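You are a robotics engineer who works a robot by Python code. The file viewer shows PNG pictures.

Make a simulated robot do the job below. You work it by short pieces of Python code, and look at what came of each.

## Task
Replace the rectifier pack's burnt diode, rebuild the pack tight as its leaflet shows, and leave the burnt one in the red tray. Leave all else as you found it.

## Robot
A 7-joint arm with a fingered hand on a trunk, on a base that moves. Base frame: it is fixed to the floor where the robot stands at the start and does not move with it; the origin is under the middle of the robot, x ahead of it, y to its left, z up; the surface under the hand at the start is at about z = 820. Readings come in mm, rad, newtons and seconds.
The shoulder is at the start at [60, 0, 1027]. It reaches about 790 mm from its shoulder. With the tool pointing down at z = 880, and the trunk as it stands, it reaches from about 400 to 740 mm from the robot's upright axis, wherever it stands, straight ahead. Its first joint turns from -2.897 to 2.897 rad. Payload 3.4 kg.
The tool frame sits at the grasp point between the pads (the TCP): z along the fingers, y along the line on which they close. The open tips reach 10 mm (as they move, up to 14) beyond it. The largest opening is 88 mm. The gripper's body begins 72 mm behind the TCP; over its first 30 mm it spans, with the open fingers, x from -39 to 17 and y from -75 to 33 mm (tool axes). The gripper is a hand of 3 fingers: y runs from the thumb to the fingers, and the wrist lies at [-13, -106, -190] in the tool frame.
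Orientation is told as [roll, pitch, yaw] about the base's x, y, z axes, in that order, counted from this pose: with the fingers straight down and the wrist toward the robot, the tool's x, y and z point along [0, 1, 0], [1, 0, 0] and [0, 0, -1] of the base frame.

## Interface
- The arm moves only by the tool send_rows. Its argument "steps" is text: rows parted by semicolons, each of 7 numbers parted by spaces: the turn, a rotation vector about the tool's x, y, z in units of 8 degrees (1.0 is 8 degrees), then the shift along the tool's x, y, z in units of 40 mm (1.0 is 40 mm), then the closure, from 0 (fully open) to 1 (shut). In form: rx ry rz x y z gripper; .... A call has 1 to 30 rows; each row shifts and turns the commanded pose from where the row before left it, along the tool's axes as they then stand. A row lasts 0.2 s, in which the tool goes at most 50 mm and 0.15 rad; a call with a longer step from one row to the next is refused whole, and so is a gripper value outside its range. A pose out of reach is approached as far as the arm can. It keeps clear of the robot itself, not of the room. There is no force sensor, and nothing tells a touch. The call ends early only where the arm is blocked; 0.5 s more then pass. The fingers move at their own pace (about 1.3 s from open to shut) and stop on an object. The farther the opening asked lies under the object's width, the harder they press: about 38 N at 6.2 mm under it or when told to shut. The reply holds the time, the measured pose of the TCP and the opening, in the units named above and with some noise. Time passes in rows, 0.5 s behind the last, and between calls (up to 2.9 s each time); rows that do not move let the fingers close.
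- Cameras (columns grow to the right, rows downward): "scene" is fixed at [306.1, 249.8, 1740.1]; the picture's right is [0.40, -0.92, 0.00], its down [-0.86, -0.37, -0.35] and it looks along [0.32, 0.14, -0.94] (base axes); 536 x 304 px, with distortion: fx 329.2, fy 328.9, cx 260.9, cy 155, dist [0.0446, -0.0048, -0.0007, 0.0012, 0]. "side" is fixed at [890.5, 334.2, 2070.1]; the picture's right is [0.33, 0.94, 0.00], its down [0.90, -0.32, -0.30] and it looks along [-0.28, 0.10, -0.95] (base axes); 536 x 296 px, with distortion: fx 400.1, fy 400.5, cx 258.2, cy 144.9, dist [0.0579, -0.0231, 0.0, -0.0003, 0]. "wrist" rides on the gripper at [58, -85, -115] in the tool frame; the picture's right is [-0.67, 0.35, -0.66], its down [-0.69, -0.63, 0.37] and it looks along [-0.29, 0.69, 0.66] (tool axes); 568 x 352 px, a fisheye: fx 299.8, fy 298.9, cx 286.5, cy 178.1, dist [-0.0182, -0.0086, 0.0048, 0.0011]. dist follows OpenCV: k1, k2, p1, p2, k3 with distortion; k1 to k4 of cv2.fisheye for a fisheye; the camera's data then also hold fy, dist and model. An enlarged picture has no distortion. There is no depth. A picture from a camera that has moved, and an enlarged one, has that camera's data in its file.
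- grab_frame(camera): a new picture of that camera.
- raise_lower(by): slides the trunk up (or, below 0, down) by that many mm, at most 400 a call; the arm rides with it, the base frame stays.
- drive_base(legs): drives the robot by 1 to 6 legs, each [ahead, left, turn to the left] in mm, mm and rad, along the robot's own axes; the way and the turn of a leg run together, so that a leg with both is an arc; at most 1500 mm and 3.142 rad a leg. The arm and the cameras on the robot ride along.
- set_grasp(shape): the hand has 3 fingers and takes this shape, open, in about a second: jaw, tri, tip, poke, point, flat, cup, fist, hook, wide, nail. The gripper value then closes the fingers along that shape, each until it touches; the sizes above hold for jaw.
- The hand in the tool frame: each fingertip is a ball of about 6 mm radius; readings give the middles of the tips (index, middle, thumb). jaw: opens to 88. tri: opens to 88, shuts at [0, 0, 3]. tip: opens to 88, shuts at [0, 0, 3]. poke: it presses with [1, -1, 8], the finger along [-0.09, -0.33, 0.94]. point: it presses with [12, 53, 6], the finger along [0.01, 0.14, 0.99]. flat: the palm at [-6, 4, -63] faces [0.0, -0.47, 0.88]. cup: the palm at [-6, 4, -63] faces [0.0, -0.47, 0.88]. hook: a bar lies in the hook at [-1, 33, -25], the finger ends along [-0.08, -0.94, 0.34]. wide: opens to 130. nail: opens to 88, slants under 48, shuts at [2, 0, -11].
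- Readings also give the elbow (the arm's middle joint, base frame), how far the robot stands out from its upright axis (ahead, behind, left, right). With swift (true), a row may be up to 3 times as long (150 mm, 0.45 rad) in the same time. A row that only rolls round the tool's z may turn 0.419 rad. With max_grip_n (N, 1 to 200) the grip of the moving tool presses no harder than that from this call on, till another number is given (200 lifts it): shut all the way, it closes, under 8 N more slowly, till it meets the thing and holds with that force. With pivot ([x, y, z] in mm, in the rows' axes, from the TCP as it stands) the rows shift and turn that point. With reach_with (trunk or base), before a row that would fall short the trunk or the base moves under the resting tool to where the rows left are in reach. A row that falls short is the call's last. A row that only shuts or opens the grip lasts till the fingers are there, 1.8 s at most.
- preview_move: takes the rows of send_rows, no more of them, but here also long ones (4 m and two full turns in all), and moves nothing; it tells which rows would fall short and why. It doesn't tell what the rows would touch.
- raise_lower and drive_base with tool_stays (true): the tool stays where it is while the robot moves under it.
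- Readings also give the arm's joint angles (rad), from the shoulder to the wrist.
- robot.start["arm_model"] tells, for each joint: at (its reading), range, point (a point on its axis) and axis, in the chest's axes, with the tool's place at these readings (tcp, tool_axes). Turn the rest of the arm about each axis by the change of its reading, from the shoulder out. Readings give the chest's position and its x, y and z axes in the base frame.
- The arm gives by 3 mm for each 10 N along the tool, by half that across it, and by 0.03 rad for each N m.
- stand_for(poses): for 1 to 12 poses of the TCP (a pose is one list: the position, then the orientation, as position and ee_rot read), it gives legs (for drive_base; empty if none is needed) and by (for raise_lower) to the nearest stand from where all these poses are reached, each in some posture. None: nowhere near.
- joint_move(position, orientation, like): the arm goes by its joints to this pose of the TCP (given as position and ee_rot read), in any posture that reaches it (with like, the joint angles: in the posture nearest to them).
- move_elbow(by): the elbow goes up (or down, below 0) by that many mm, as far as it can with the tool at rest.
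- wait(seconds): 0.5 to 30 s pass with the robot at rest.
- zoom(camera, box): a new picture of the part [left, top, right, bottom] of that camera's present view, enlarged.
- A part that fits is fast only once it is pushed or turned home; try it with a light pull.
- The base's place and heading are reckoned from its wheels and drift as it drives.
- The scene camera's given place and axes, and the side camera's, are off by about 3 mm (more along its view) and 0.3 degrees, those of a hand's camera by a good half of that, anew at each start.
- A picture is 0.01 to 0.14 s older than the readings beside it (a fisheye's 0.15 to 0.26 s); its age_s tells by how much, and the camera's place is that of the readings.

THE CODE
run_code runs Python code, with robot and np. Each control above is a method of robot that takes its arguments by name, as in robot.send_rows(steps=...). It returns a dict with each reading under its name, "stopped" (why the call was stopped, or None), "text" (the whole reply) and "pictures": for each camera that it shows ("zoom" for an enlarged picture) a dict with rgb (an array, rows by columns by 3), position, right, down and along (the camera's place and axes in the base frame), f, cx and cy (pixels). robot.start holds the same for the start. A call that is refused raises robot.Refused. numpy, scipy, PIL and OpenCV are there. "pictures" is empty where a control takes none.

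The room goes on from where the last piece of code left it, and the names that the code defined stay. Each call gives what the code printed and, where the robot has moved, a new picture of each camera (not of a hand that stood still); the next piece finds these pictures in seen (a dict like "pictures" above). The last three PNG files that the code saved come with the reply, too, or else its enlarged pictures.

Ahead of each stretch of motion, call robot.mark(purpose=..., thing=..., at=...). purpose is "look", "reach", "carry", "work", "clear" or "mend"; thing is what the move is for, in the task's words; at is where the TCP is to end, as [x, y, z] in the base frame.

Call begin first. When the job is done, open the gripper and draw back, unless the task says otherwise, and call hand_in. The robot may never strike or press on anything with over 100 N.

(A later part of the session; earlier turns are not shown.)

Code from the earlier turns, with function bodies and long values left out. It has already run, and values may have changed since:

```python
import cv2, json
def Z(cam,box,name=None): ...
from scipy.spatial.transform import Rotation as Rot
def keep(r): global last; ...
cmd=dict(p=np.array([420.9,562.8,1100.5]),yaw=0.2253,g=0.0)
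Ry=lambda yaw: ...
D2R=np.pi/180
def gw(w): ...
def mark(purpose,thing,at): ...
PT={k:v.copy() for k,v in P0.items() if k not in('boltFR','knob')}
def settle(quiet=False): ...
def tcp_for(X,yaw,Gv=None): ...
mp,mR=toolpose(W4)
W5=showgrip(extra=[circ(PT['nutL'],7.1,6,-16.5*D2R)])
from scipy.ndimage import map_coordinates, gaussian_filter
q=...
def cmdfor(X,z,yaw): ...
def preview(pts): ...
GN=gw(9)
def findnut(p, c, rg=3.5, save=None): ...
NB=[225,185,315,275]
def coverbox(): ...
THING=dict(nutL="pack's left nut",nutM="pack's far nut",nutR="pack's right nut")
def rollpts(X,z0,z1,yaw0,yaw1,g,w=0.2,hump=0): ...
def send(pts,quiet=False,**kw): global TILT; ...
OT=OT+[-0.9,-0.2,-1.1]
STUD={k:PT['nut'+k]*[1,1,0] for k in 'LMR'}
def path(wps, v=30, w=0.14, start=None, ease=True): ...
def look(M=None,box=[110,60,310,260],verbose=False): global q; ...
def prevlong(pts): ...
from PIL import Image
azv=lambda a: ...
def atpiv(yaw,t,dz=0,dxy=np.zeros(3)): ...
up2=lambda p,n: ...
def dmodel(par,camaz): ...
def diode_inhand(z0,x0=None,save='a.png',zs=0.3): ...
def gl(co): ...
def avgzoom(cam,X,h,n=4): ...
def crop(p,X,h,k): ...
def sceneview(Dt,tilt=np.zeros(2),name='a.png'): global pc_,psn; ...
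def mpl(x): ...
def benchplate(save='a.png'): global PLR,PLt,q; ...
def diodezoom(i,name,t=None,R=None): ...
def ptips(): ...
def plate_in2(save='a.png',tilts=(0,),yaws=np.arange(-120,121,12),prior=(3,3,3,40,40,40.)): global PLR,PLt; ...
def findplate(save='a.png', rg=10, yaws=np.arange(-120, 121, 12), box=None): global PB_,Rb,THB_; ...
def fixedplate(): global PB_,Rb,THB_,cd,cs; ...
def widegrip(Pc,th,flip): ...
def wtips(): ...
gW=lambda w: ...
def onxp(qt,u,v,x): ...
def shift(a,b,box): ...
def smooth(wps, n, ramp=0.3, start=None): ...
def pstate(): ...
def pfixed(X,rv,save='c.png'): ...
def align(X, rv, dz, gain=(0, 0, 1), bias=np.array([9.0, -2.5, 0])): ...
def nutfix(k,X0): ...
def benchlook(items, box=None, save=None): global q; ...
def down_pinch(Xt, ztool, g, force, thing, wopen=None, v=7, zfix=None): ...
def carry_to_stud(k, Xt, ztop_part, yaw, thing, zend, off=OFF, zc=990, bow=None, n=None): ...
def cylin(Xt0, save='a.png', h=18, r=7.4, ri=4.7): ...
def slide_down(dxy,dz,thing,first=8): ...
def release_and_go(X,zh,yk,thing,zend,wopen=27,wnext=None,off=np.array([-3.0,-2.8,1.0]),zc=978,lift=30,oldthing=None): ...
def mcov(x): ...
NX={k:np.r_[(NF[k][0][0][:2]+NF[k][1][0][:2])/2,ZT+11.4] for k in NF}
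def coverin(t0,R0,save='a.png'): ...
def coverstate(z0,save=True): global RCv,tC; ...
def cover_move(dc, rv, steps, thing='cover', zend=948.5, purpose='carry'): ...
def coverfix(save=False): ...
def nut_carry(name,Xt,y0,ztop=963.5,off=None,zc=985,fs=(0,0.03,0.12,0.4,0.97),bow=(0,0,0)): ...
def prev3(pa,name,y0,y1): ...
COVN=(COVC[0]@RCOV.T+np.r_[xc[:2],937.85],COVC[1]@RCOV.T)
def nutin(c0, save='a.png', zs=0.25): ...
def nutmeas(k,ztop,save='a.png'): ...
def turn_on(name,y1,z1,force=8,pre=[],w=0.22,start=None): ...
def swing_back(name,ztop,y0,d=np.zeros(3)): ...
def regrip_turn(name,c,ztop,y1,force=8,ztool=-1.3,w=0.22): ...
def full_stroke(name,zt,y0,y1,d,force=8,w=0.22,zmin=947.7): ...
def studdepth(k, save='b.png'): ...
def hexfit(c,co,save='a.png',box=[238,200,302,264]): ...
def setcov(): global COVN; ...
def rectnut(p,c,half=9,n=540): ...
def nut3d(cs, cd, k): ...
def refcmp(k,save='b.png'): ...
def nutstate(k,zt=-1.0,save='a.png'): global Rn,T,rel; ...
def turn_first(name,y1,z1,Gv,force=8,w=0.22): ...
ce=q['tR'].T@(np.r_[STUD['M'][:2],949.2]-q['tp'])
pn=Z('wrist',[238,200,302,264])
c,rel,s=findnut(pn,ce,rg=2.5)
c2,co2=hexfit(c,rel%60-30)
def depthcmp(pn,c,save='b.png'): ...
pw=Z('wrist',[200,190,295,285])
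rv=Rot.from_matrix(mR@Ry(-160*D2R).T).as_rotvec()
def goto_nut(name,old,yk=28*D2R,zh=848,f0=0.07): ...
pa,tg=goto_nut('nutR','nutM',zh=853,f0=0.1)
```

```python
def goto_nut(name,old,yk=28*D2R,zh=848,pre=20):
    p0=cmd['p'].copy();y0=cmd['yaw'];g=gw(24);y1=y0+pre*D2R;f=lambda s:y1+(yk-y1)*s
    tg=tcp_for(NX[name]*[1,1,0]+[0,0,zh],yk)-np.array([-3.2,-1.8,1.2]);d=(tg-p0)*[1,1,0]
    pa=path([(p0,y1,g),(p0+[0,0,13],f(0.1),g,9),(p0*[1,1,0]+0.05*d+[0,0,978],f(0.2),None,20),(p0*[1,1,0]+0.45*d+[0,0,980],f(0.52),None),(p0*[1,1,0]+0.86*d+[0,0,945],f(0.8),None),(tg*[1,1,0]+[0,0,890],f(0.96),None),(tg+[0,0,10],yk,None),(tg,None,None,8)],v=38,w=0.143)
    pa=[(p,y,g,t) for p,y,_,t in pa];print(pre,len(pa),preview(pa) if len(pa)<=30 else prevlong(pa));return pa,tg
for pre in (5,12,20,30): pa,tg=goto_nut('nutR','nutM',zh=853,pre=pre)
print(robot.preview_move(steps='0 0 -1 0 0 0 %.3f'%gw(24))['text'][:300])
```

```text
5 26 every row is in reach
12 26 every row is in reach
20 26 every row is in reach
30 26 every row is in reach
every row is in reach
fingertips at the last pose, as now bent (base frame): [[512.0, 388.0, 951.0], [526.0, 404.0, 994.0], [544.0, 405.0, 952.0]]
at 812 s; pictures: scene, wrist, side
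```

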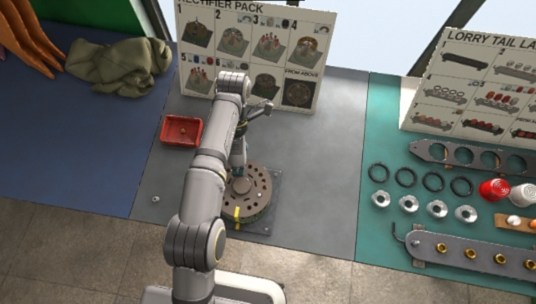

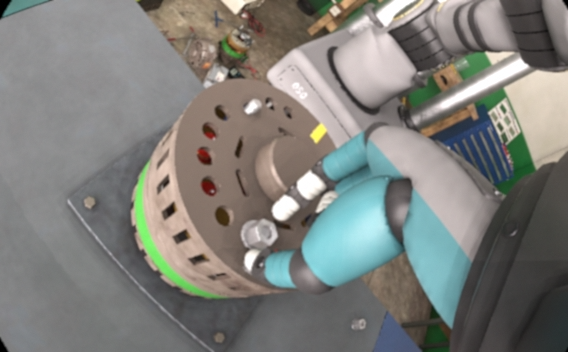

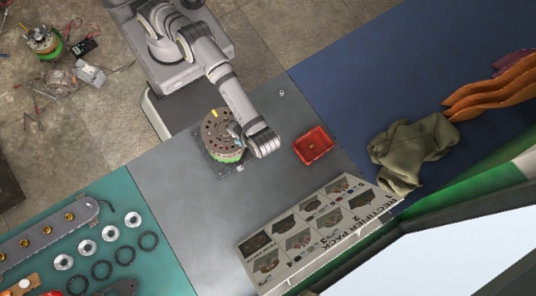

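```python
pa,tg=goto_nut('nutR','nutM',zh=852,pre=20)
mark('reach',THING['nutR'],tg*[1,1,0]+[0,0,830]);send(pa,quiet=True);settle()
print(last['position'],last['ee_rot'])
pw=Z('wrist',[195,190,295,290])
for dz in (0,1,2): print(dz,findnut(pw,[0,0,mp[2]+dz-831.7],rg=6,save='a.png'))
xc=coverfix();setcov()
Image.fromarray(np.hstack([refcmp('L',None),refcmp('M',None)])).save('b.png')
```

```text
20 26 every row is in reach
t 818.7 cmd [382.99 598.01 850.8 ] 28.0 [0. 0.] err [-2.98 -1.63  0.69] mrad [-3.1  4.8 -5.1] w 24.2 [[0.4, 17.7, 2.7], [-6.8, -3.3, -39.6], [0.3, -19.4, 1.9]] q [-0.65  0.24  0.05  2.27 -1.44  0.27  1.79] trunk 90.0
[379.4, 597.9, 851.2] [0.001, 0.006, 0.483]
0 (array([-0.52,  1.02, 19.79]), np.float64(-29.54370182613387), np.float64(3.117208243088415))
1 (array([-0.94,  1.78, 20.79]), np.float64(-29.609867585906386), np.float64(3.2033857515449116))
2 (array([-1.35,  2.49, 21.79]), np.float64(-29.604441766161088), np.float64(3.230503428618355))
multifit [483.33 372.61 937.89  -2.82  -2.45  -1.79] [(461, 480), (453, 480)] med 0.25
cover: centre [ 0.02 -0.96  0.2 ] rot [-2.82 -2.45 -1.79]
L start off stud [-0.07  0.1 ] top 950.17 corner at 43.2
L now off stud [-0.17  0.04] top 949.82 corner at 58.9
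M start off stud [-0.22 -0.14] top 950.01 corner at 42.7
M now off stud [-0.3 -0.2] top 949.86 corner at 8.4
at 819 s; pictures: scene, wrist, side, a.png, b.png
```

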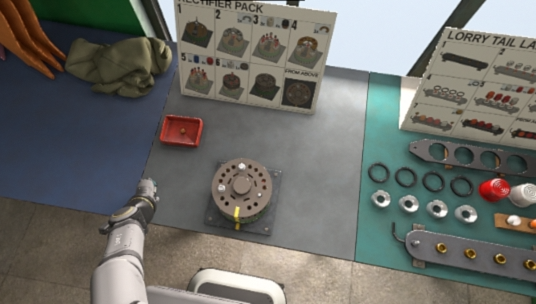

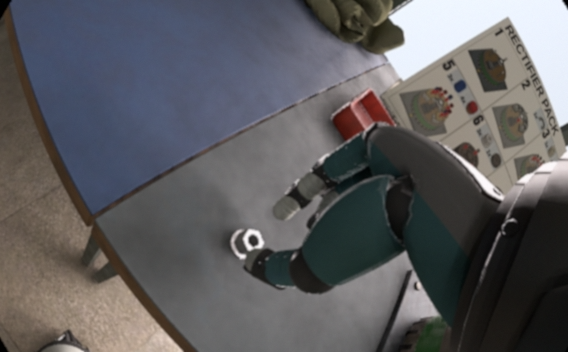

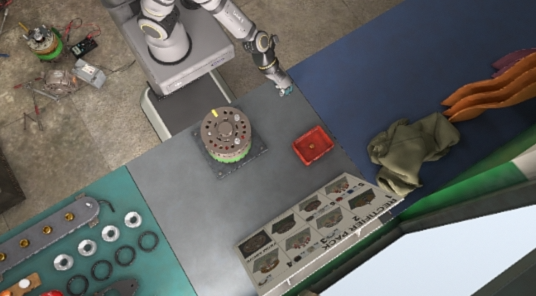

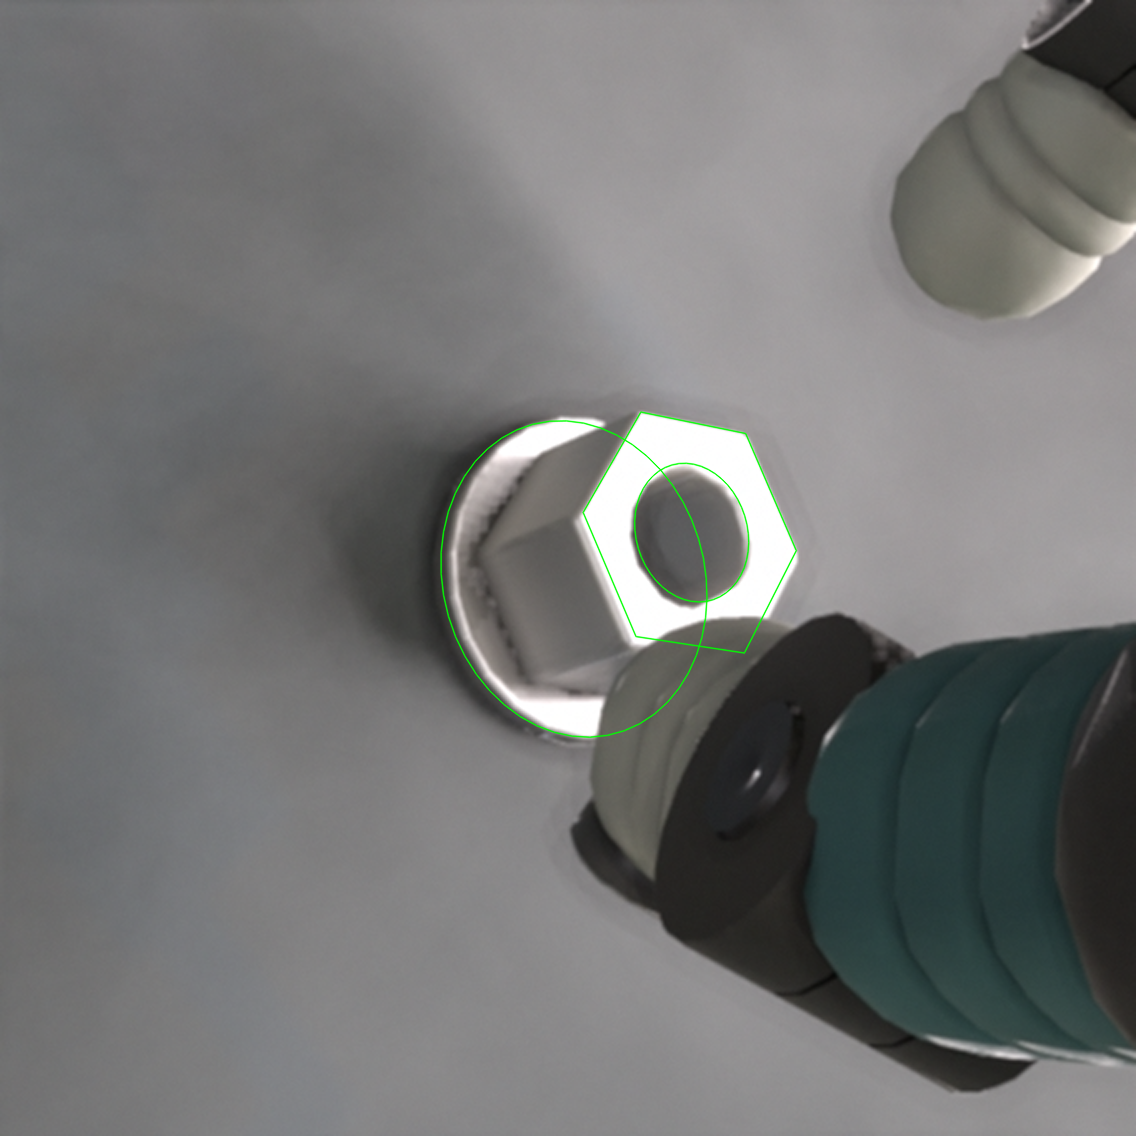

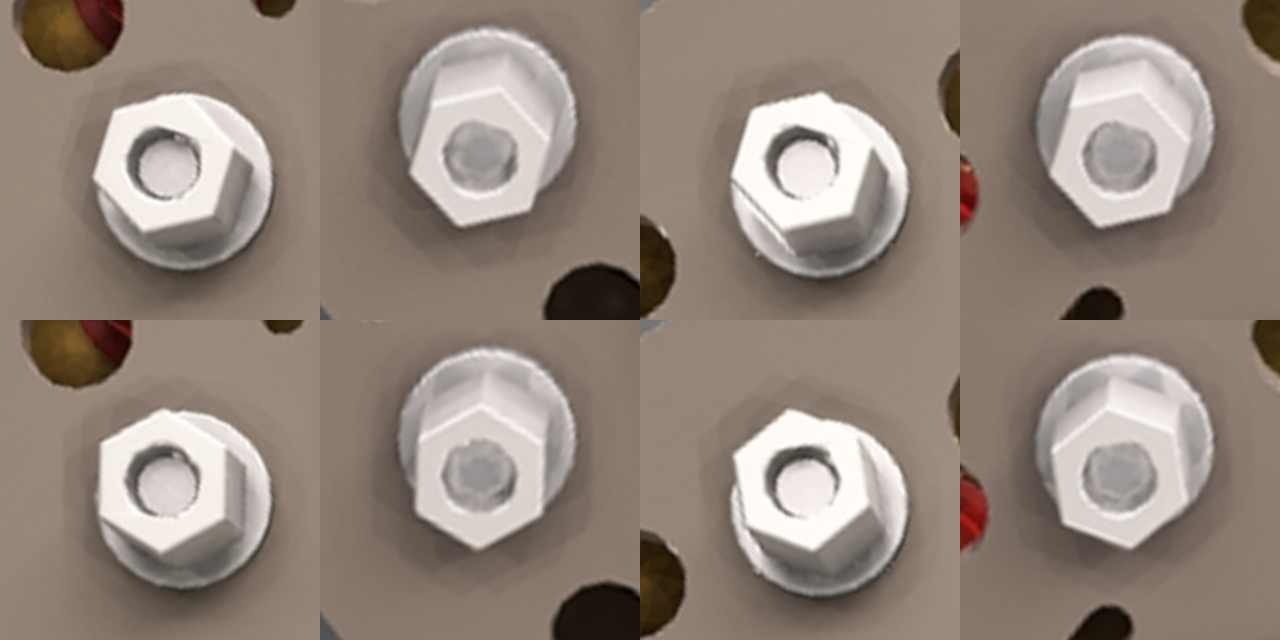

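```python
TILT=np.array([-0.002,0.003,-0.003])
down_pinch([-0.2,1.1,20.2],-1.0,GN,6,THING['nutR'],v=7)
pw=Z('wrist',NB);c,rel,s=findnut(pw,[0.3,0.6,-1.0],save='a.png');print(c,rel,s)
for y0,y1 in [(163,-137),(165,-145),(165,-155)]:
  for fs in [(0,0.08,0.2,0.55,0.97),(0,0.03,0.12,0.4,0.97)]:
    pa,tg=nut_carry('nutR',c,y0*D2R,fs=fs,ztop=962,zc=986);print(y0,y1,fs,len(pa),str(prev3(pa,'nutR',y0,y1))[:190])
```

```text
t 821.9 cmd [383.63 597.66 829.6 ] 28.0 [0. 0.] err [-3.73 -0.93  0.82] mrad [ 2.5 -1.1 -5.1] w 9.5 [[1.1, 8.5, 2.9], [-7.2, -3.5, -48.1], [-0.5, -12.4, 1.4]] q [-0.67  0.3   0.03  2.28 -1.73  0.27  2.09] trunk 90.0
[ 0.   -0.44 -1.  ] -27.88160702314763 2.2686032998521855
163 -137 (0, 0.08, 0.2, 0.55, 0.97) 23 (12, 'every row is in reach')
163 -137 (0, 0.03, 0.12, 0.4, 0.97) 24 (13, 'every row is in reach')
165 -145 (0, 0.08, 0.2, 0.55, 0.97) 23 (12, 'every row is in reach')
165 -145 (0, 0.03, 0.12, 0.4, 0.97) 24 (13, 'every row is in reach')
165 -155 (0, 0.08, 0.2, 0.55, 0.97) 23 (12, 'every row is in reach')
165 -155 (0, 0.03, 0.12, 0.4, 0.97) 24 (13, 'every row is in reach')
at 822 s; pictures: scene, wrist, side, a.png
```

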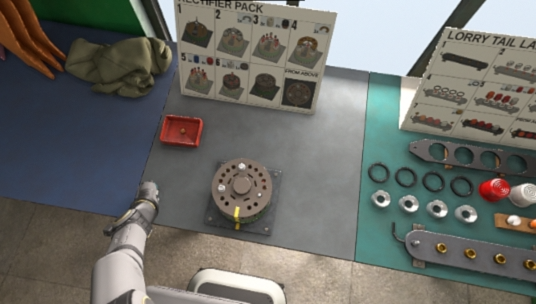

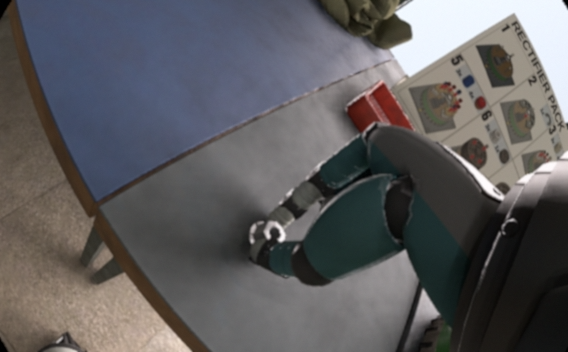

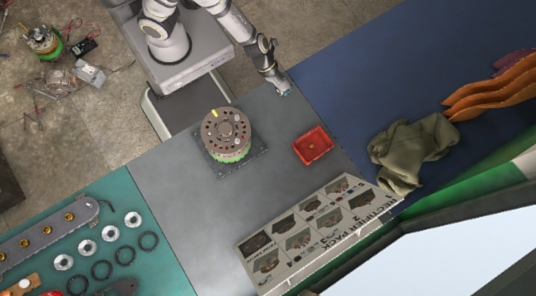

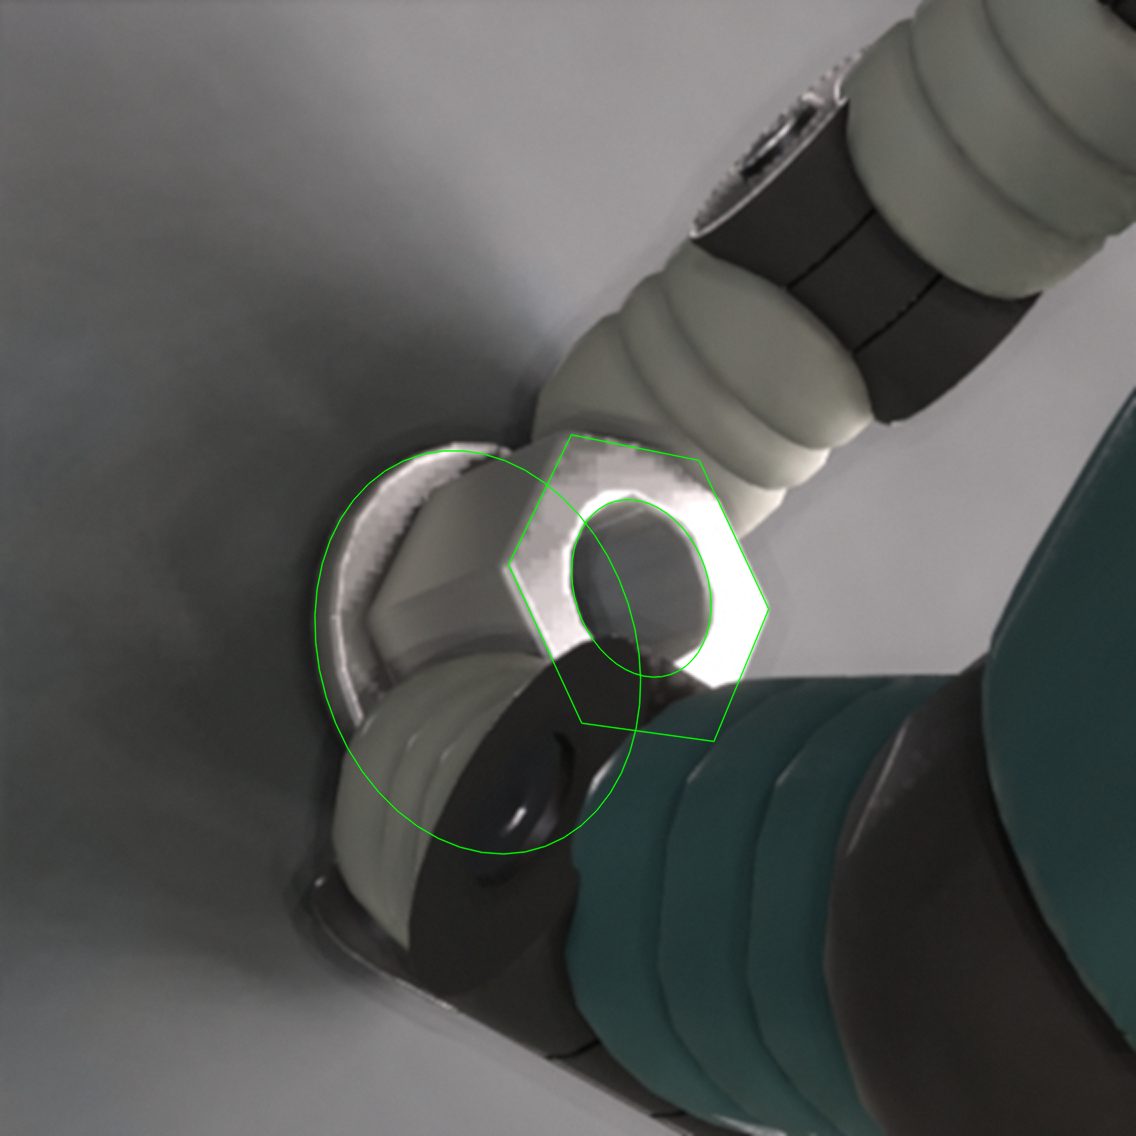

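```python
T=c.copy()
pa,tg=nut_carry('nutR',T,162*D2R,ztop=962.0,off=np.array([-2.2,-2.8,0.5]),fs=(0,0.08,0.2,0.55,0.97),zc=986)
s_=prev3(pa,'nutR',162,-138);print(s_);assert 'every row' in s_[1]
mark('carry',THING['nutR'],tg*[1,1,0]+[0,0,953]);send(pa,quiet=True);settle()
print(preview(rollpts(PT['nutR'],953,952,162*D2R,-138*D2R,GN,w=0.4)))
a,b,z=nutstate('R')
```

```text
(12, 'every row is in reach')
t 827.5 cmd [481.65 326.97 960.5 ] 162.0 [0. 0.] err [-4.15 -1.05  0.91] mrad [-5.2 -0.2 -3. ] w 9.5 [[1.1, 8.5, 2.9], [-7.0, -1.8, -49.0], [-0.5, -12.4, 1.4]] q [-0.02  0.59 -0.31  1.36  0.32  1.85 -2.91] trunk 90.0
every row is in reach
true-cmd [-3.48 -2.09  1.12] mrad [-2.3 -2.3 -3.8] n 282
nut top [ 0.14 -0.6  -1.  ] tilt [ 32.35 -24.84] corner off pinch line 0.6 54 1.93
top - stud [ -1.18   0.53 962.62] bottom [ -0.71   0.65 951.23] | top by axis 963.88 side 0.62
at 828 s; pictures: scene, wrist, side, a.png
```

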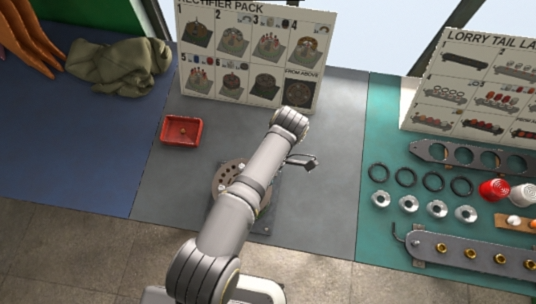

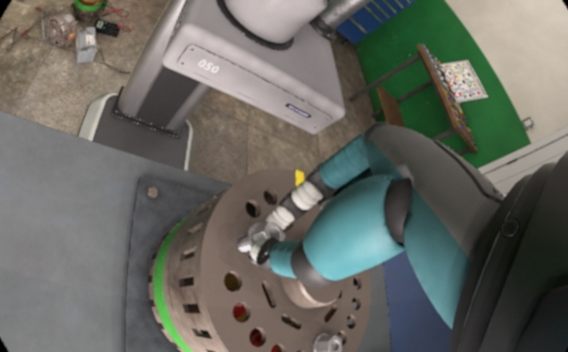

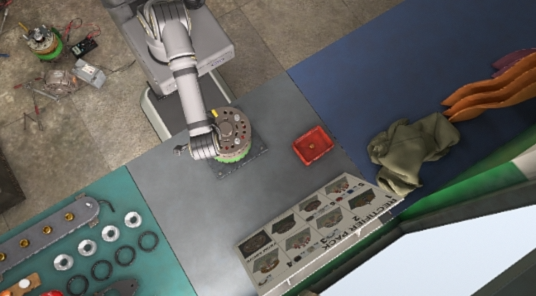

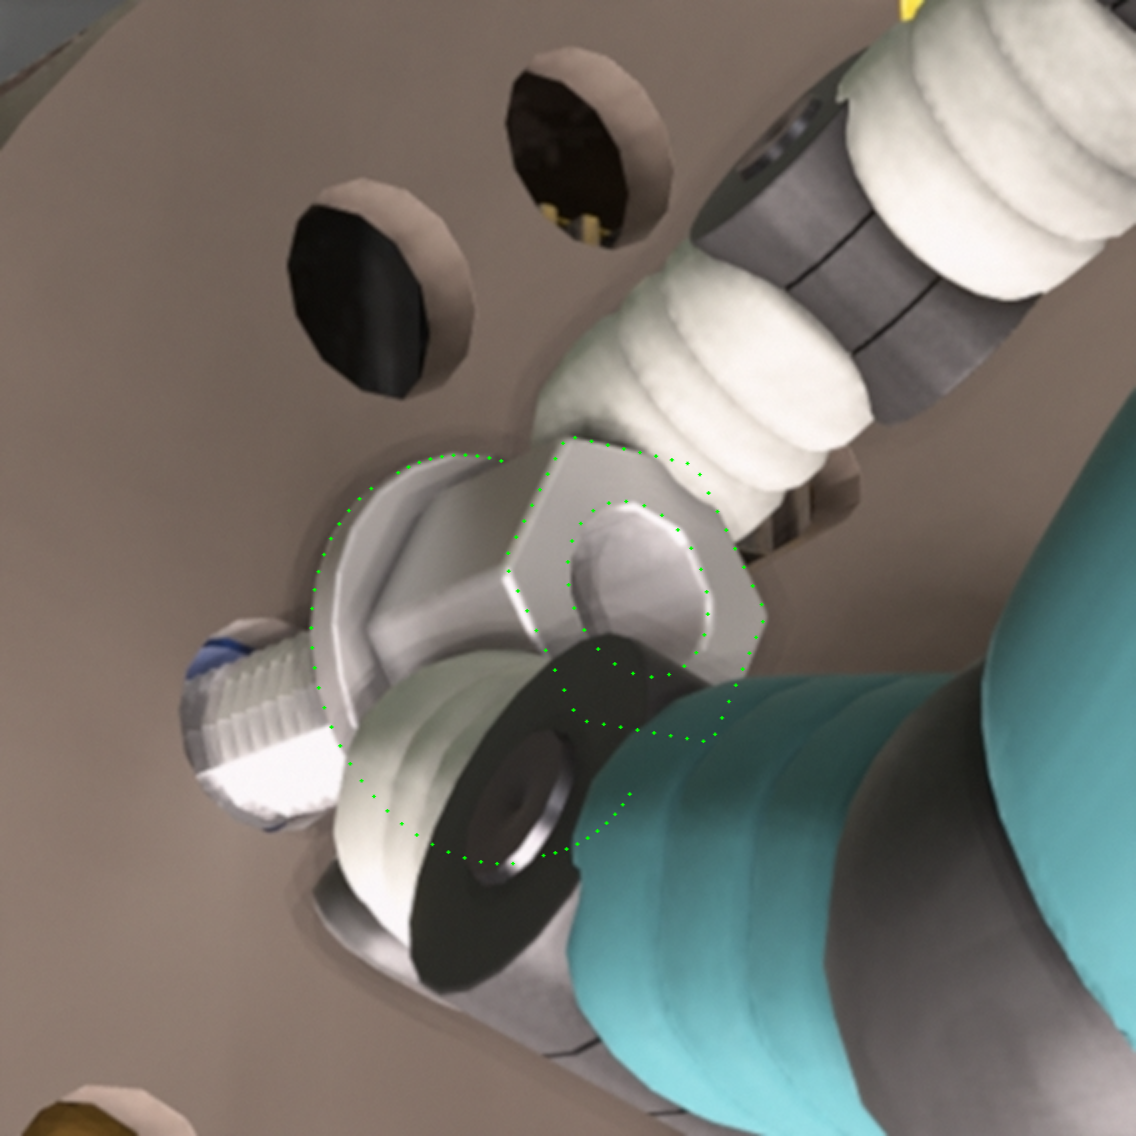

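```python
p0=cmd['p'].copy();d=np.array([0.75,-0.45,0]);y=cmd['yaw']
mark('carry',THING['nutR'],p0+d+[0,0,-9])
send([(p0+s*d+[0,0,-dz],y,GN) for s,dz in ((0.6,0.6),(1,1.8),(1,3.2),(1,4.6),(1,6.0),(1,7.4),(1,8.6),(1,9.3))],quiet=True);settle()
a,b,z=nutstate('R',zt=-1.4)
```

```text
t 830.2 cmd [482.4  326.52 951.2 ] 162.0 [0. 0.] err [-3.72 -2.24  0.41] mrad [-5.6 -1.1 -1.4] w 11.9 [[1.1, 8.5, 2.9], [-7.0, -1.8, -49.0], [0.7, -12.3, 1.8]] q [ 0.03  0.59 -0.25  1.37  0.3   1.82 -2.9 ] trunk 90.0
true-cmd [-3.28 -2.64  1.33] mrad [-2.3 -1.3 -3.3] n 274
nut top [ 0.04 -0.35 -1.4 ] tilt [  3.37 -31.5 ] corner off pinch line 1.8 50 2.2
top - stud [ -0.43  -0.29 953.94] bottom [ -0.27   0.01 942.54] | top by axis 953.97 side 0.52
at 830 s; pictures: scene, wrist, side, a.png
```

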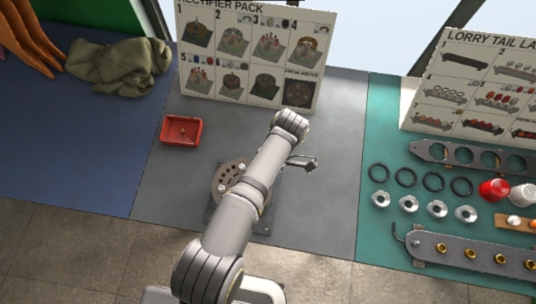

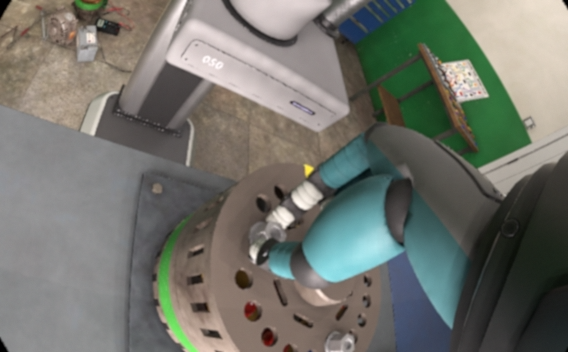

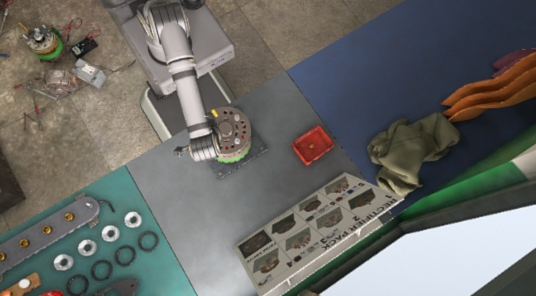

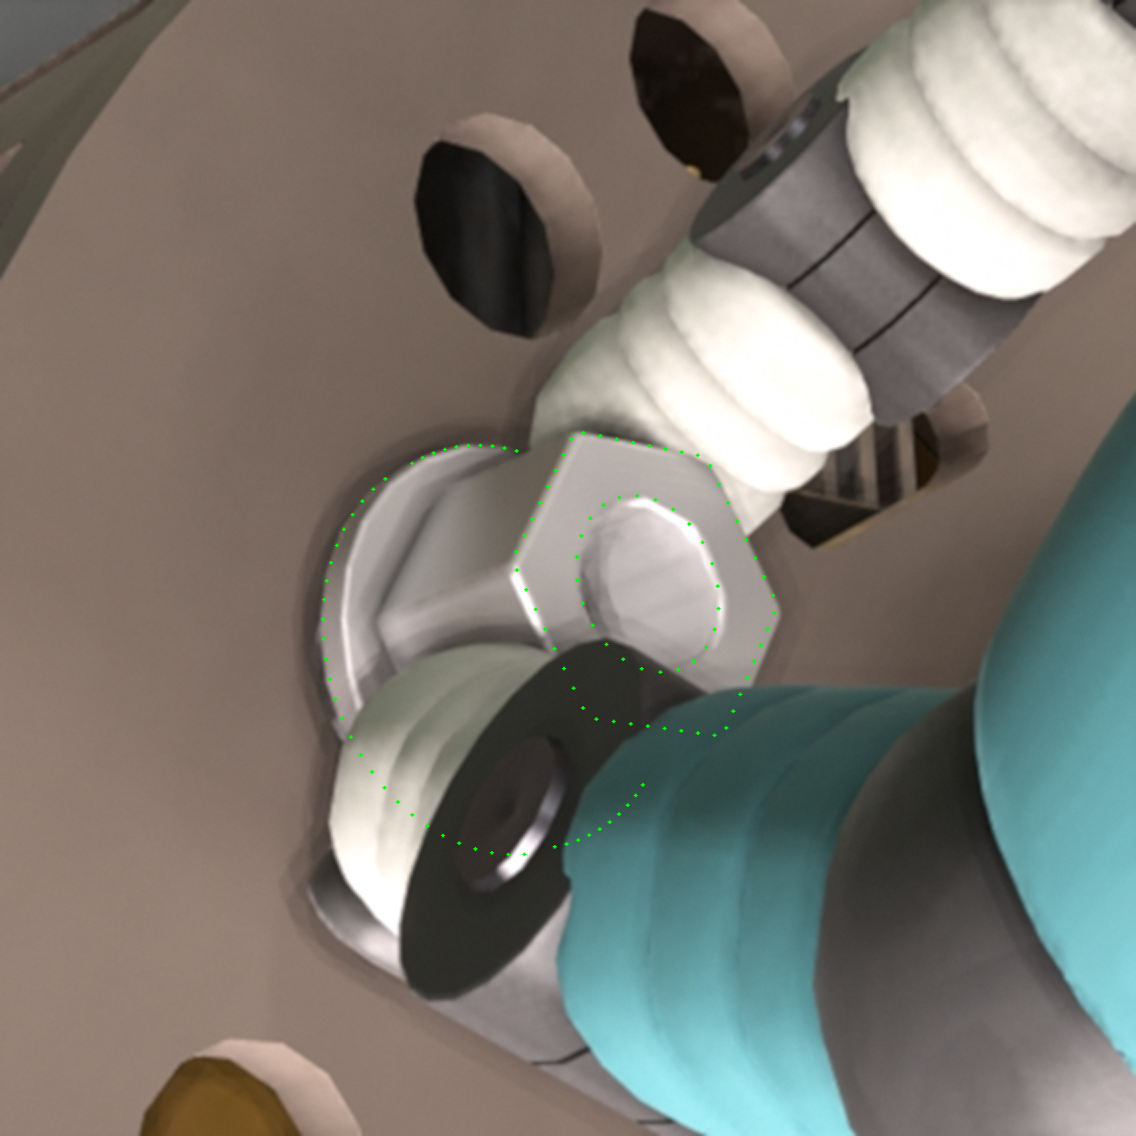

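```python
s_=preview(rollpts(PT['nutR'],953,952,162*D2R,-144*D2R,GN,w=0.44)+rollpts(PT['nutR'],953,952,-144*D2R,162*D2R,GN,w=0.44));print(s_);assert 'every row' in s_
turn_first('nutR',-144*D2R,950.0,[0.1,-0.2])
c,co,z=nutmeas('R',953.1,save='b.png');c2,co2=hexfit(c,co,save=None)
assert 952.2<z<953.8 and abs(co2-8)<12
s_=preview(rollpts(PT['nutR'],953,952,-144*D2R,162*D2R,GN,w=0.4));print(s_);assert 'every row' in s_
send(swing_back('nutR',953.15,162*D2R,np.array([1.0,0.0,0.5])),quiet=True);settle()
c,co,z=nutmeas('R',953.15,save='a.png')
```

```text
every row is in reach
t 836.4 cmd [481.85 326.21 950.7 ] -144.0 [0. 0.] err [-3.81 -1.91  1.59] mrad [ 4.5 -1.3 -0.4] w 8.9 [[0.2, 9.1, 4.4], [-6.8, -2.2, -48.0], [-0.6, -12.9, 2.2]] q [ 0.32  0.56  0.44  1.46 -0.39  1.8   2.91] trunk 90.0
true-cmd [-3.24 -1.69  2.05] mrad [ 5.5 -4.4 -1.4] n 174
  nut in tool [ 1.09 -0.15 -0.35] corner off line 10.5, corner at 46.5, score 2.50 | top by axis 953.67 (expected 953.10) side 0.30
  hex: centre [ 1.07 -0.05] R 7.27 corner off line 8.8 corner at 44.7 inl 48
every row is in reach
t 841.6 cmd [483.49 326.53 952.  ] 162.0 [0. 0.] err [-4.65 -1.65  1.12] mrad [-1.6 -2.8  1.4] w 25.0 [[0.5, 18.4, 2.8], [-7.0, -3.0, -39.9], [0.6, -18.9, 1.8]] q [-0.03  0.6  -0.33  1.37  0.34  1.83 -2.93] trunk 90.0
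true-cmd [-3.64 -2.45  1.33] mrad [ 1.6 -4.5  1.5] n 268
  nut in tool [0.33 0.01 0.18] corner off line 2.2, corner at 44.2, score 3.20 | top by axis 953.01 (expected 953.15) side 0.26
at 842 s; pictures: scene, wrist, side, b.png, a.png
```

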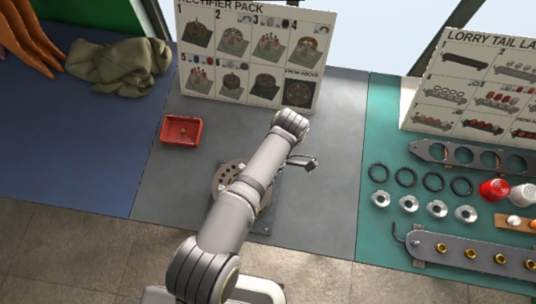

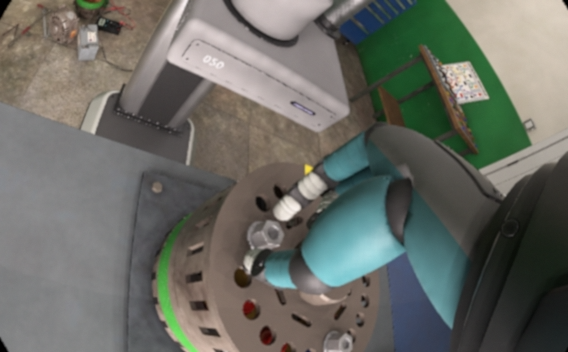

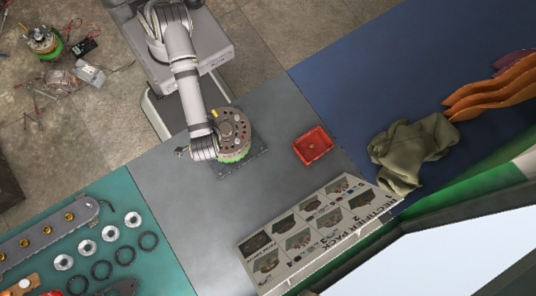

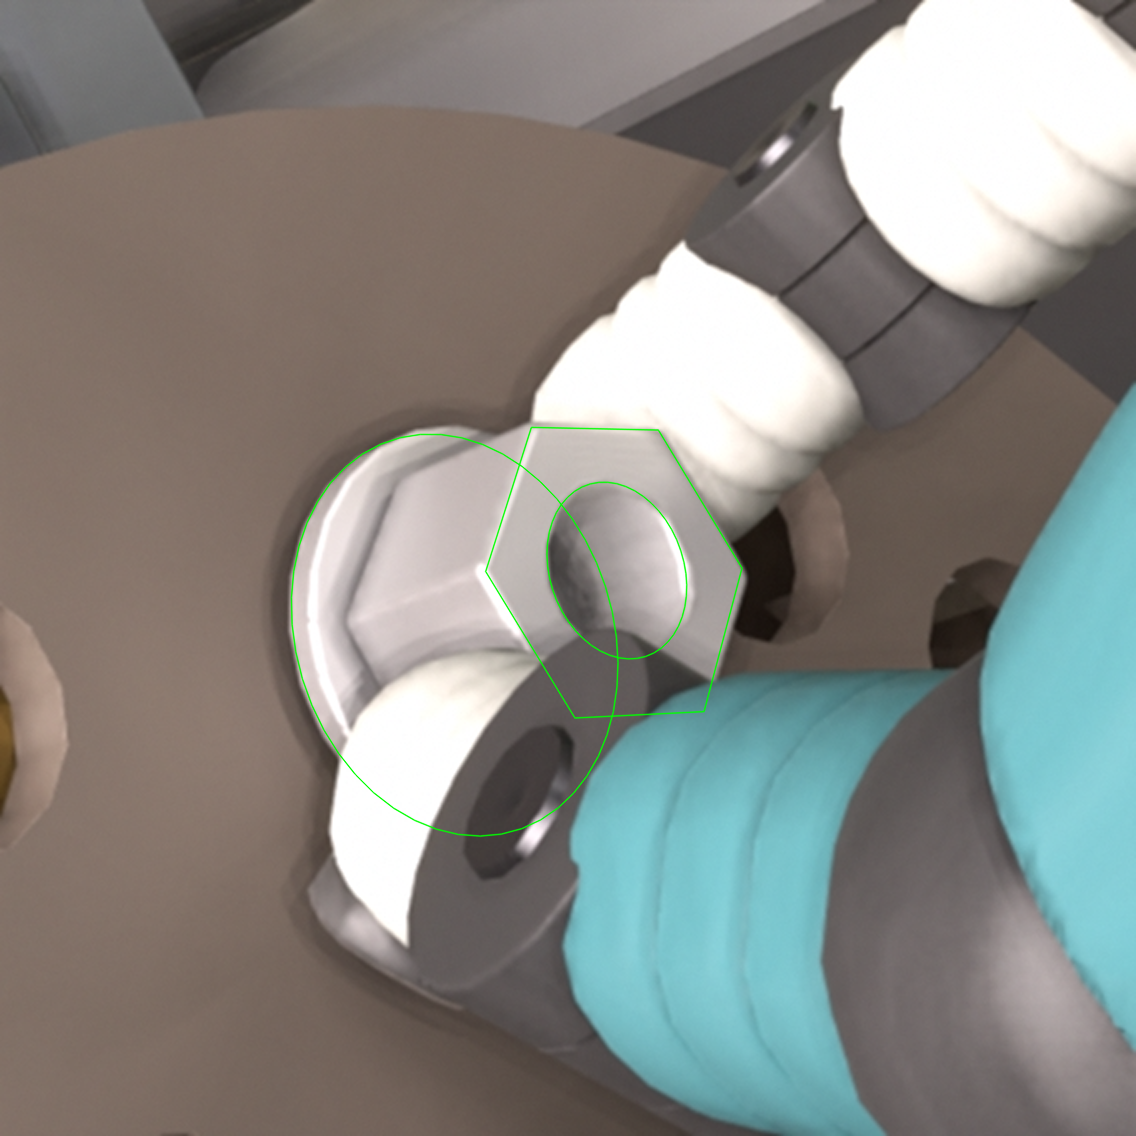

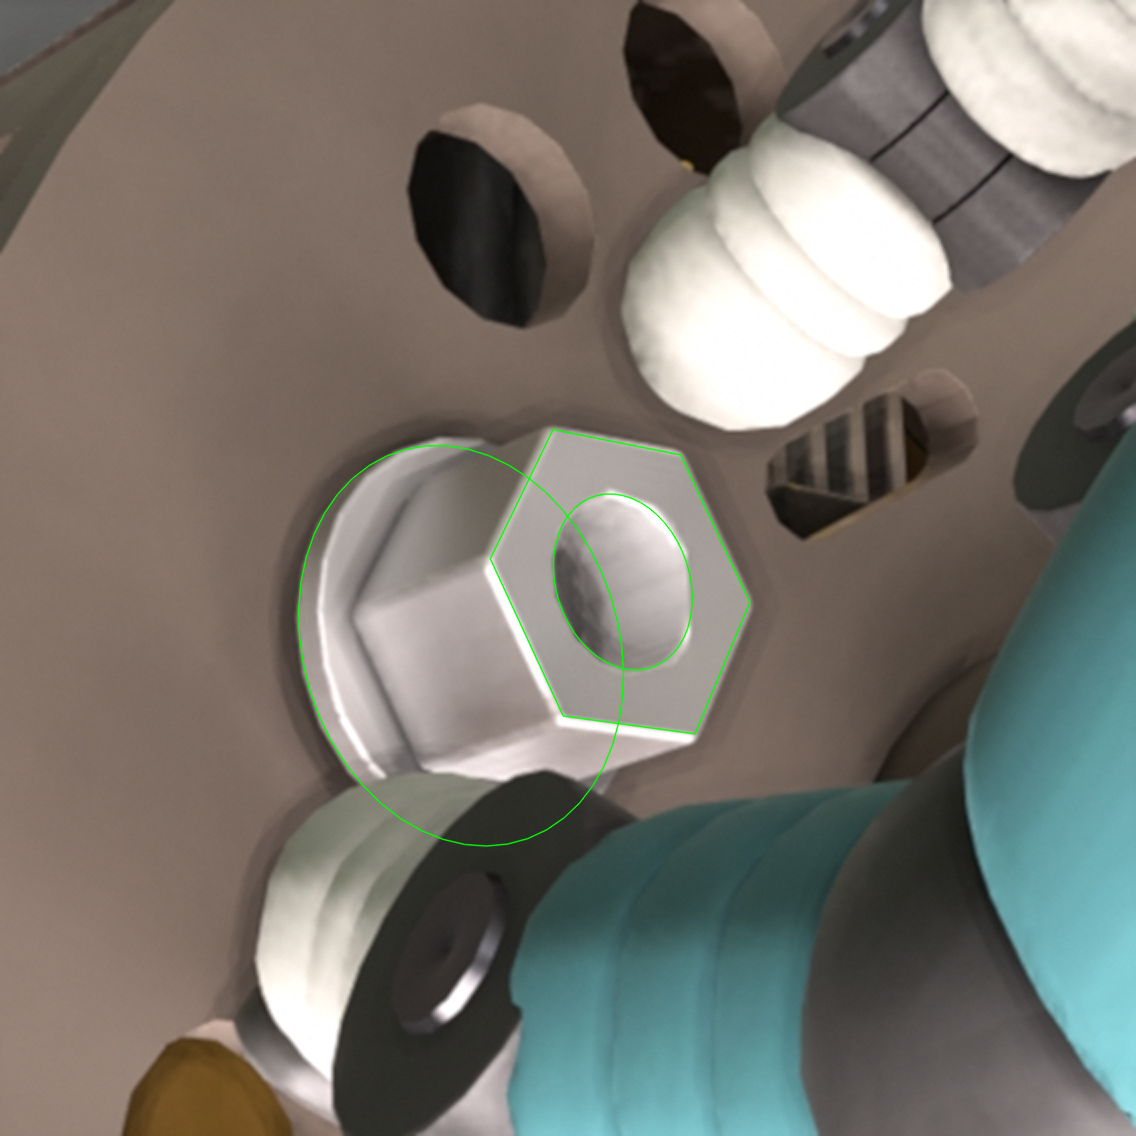

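```python
OT=OT+np.array([-0.7,0,1.0])
def chk(name,y0,y1):
    s_=preview(rollpts(PT[name],951,951,cmd['yaw'],y0*D2R,GN,w=0.44)*(abs(cmd['yaw']-y0*D2R)>0.01)+rollpts(PT[name],951,950,y0*D2R,y1*D2R,GN,w=0.44)) if abs(cmd['yaw']-y0*D2R)>0.01 else preview(rollpts(PT[name],951,950,y0*D2R,y1*D2R,GN,w=0.3))
    assert 'every row' in s_,s_
chk('nutR',162,-144)
zt,c0=regrip_turn('nutR',c,953.15,-144*D2R,ztool=-1.0);dR=c0-cmdfor(PT['nutR'],953.15-2.2,162*D2R);print(dR)
c,co,z=nutmeas('R',zt,save=None);c2,co2=hexfit(c,co,save=None);assert abs(z-zt)<0.9 and abs(co2-9)<12
dR[2]=0.4
chk('nutR',162,-144);zt=full_stroke('nutR',zt,162*D2R,-144*D2R,dR)
c,co,z=nutmeas('R',zt,save=None);c2,co2=hexfit(c,co,save=None);assert abs(z-zt)<0.9 and abs(co2-9)<12
chk('nutR',162,-144);zt=full_stroke('nutR',zt,162*D2R,-144*D2R,dR)
c,co,z=nutmeas('R',zt,save=None);c2,co2=hexfit(c,co)
```

```text
t 848.9 cmd [482.79 326.47 949.59] -144.0 [0. 0.] err [-3.94 -1.89 -0.33] mrad [-1.5 -4.8  2.8] w 14.1 [[0.5, 10.1, 3.0], [-7.4, -2.0, -48.9], [0.4, -10.7, 0.8]] q [ 0.29  0.55  0.41  1.46 -0.39  1.79  2.9 ] trunk 90.0
[ 0.75 -0.18  0.32]
true-cmd [-3.76 -1.4   1.47] mrad [ 0.8 -7.9  1.4] n 168
  nut in tool [ 1.23  0.41 -1.03] corner off line 9.9, corner at 45.9, score 2.63 | top by axis 952.60 (expected 952.09) side 0.18
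  hex: centre [1.06 0.44] R 7.12 corner off line 7.4 corner at 43.5 inl 52
Traceback (most recent call last):
  File "code283", line 9, in <module>
    chk('nutR',162,-144);zt=full_stroke('nutR',zt,162*D2R,-144*D2R,dR)
    ~~~^^^^^^^^^^^^^^^^^
  File "code283", line 3, in chk
    s_=preview(rollpts(PT[name],951,951,cmd['yaw'],y0*D2R,GN,w=0.44)*(abs(cmd['yaw']-y0*D2R)>0.01)+rollpts(PT[name],951,950,y0*D2R,y1*D2R,GN,w=0.44)) if abs(cmd['yaw']-y0*D2R)>0.01 else preview(rollpts(PT[name],951,950,y0*D2R,y1*D2R,GN,w=0.3))
               ~~~~~~~~~~~~~~~~~~~~~~~~~~~~~~~~~~~~~~~~~~~~~~~~~~~~~^^~~~~~~~~~~~~~~~~~~~~~~~~~~~~
TypeError: can't multiply sequence by non-int of type 'numpy.bool'
at 849 s; pictures: scene, wrist, side, 2318_zoom.png, 2319_zoom.png, 2320_zoom.png
```

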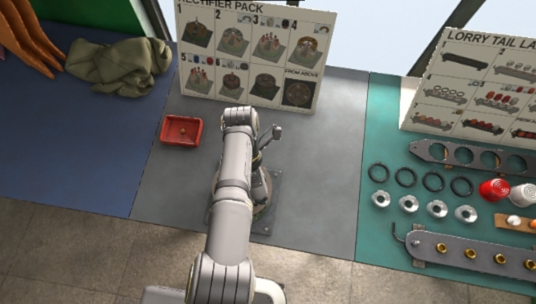

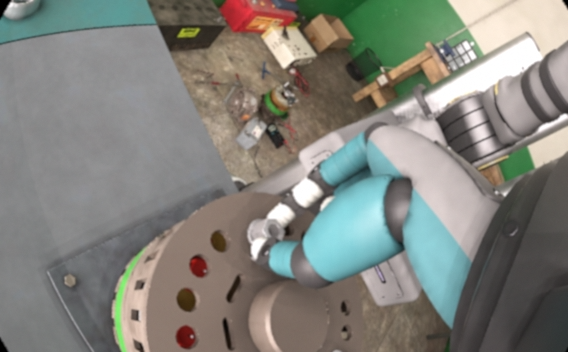

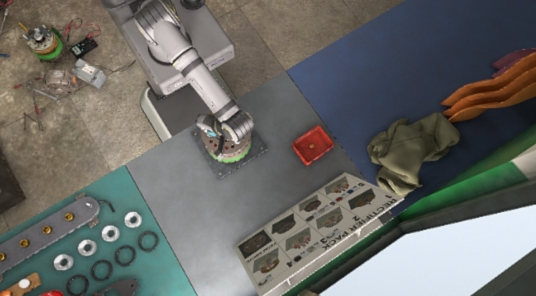

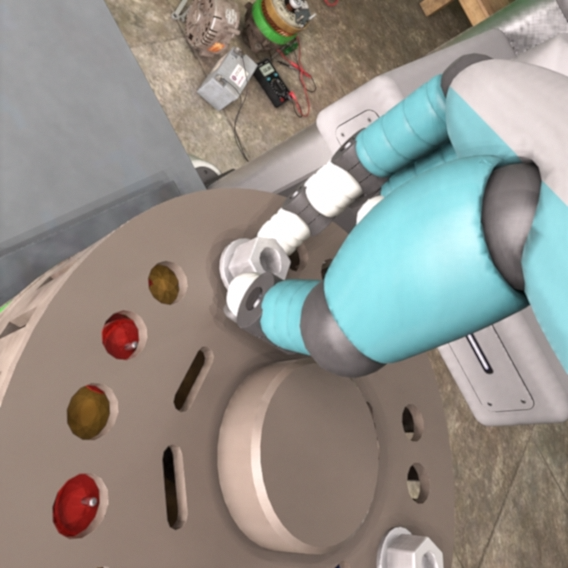

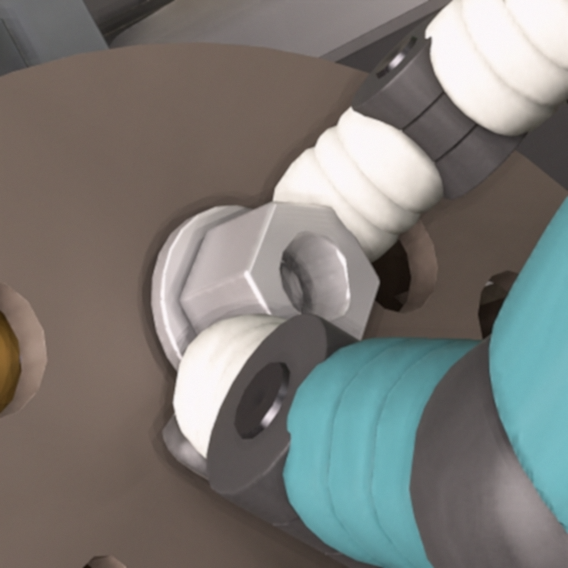

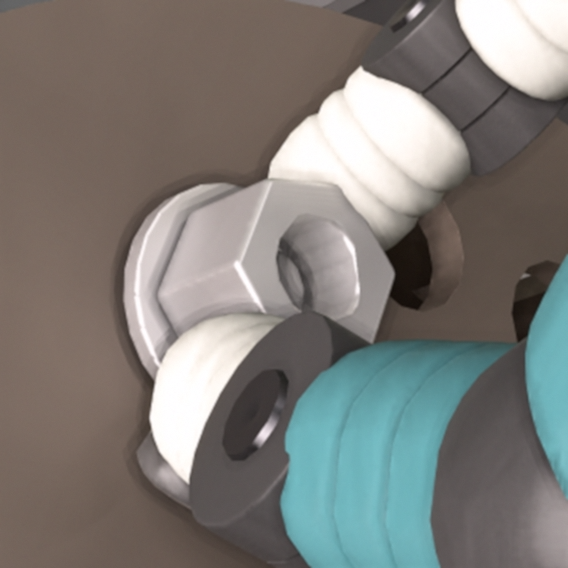

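```python
def chk(name,y0,y1):
    s_=preview(rollpts(PT[name],951,951,cmd['yaw'],y0*D2R,GN,w=0.44)+rollpts(PT[name],951,950,y0*D2R,y1*D2R,GN,w=0.44))
    assert 'every row' in s_,s_
chk('nutR',162,-144);zt=full_stroke('nutR',zt,162*D2R,-144*D2R,dR)
c,co,z=nutmeas('R',zt,save=None);c2,co2=hexfit(c,co,save=None);assert abs(z-zt)<1.0 and abs(co2-9)<12
chk('nutR',162,-144);zt=full_stroke('nutR',zt,162*D2R,-144*D2R,dR)
c,co,z=nutmeas('R',zt,save=None);c2,co2=hexfit(c,co)
for y1 in (-150,-156,-162):
    print(y1,preview(rollpts(PT['nutR'],950,950,-144*D2R,162*D2R,GN,w=0.44)+rollpts(PT['nutR'],948,948,162*D2R,y1*D2R,GN,w=0.45))[:200])
```

```text
t 860.8 cmd [482.79 326.47 948.52] -144.0 [0. 0.] err [-5.02 -2.39  0.97] mrad [ 1.4 -2.3  4.2] w 10.1 [[0.8, 10.5, 2.8], [-7.3, -3.1, -45.5], [0.4, -12.4, 1.7]] q [ 0.32  0.56  0.44  1.47 -0.4   1.8   2.91] trunk 90.0
true-cmd [-3.45 -1.73  1.78] mrad [ 2.5 -5.6  3.4] n 167
  nut in tool [ 0.66  0.76 -0.72] corner off line 11.3, corner at 47.3, score 2.40 | top by axis 951.88 (expected 951.02) side 0.25
  hex: centre [0.63 0.63] R 7.13 corner off line 12.2 corner at 48.4 inl 50
t 872.5 cmd [482.79 326.47 947.46] -144.0 [0. 0.] err [-4.65 -2.04  1.85] mrad [-0.2 -2.2 -2. ] w 10.4 [[1.7, 9.7, 3.0], [-7.2, -1.9, -50.7], [1.8, -10.7, 1.3]] q [ 0.32  0.56  0.44  1.47 -0.4   1.79  2.92] trunk 90.0
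true-cmd [-3.25 -1.4   1.77] mrad [ 4.3 -9.8  0.6] n 180
  nut in tool [ 1.02  0.74 -0.73] corner off line 6.3, corner at 42.3, score 2.39 | top by axis 950.34 (expected 949.96) side 0.21
  hex: centre [1.04 0.75] R 7.13 corner off line 6.4 corner at 42.5 inl 52
-150 every row is in reach
-156 every row is in reach
-162 every row is in reach
at 873 s; pictures: scene, wrist, side, a.png
```

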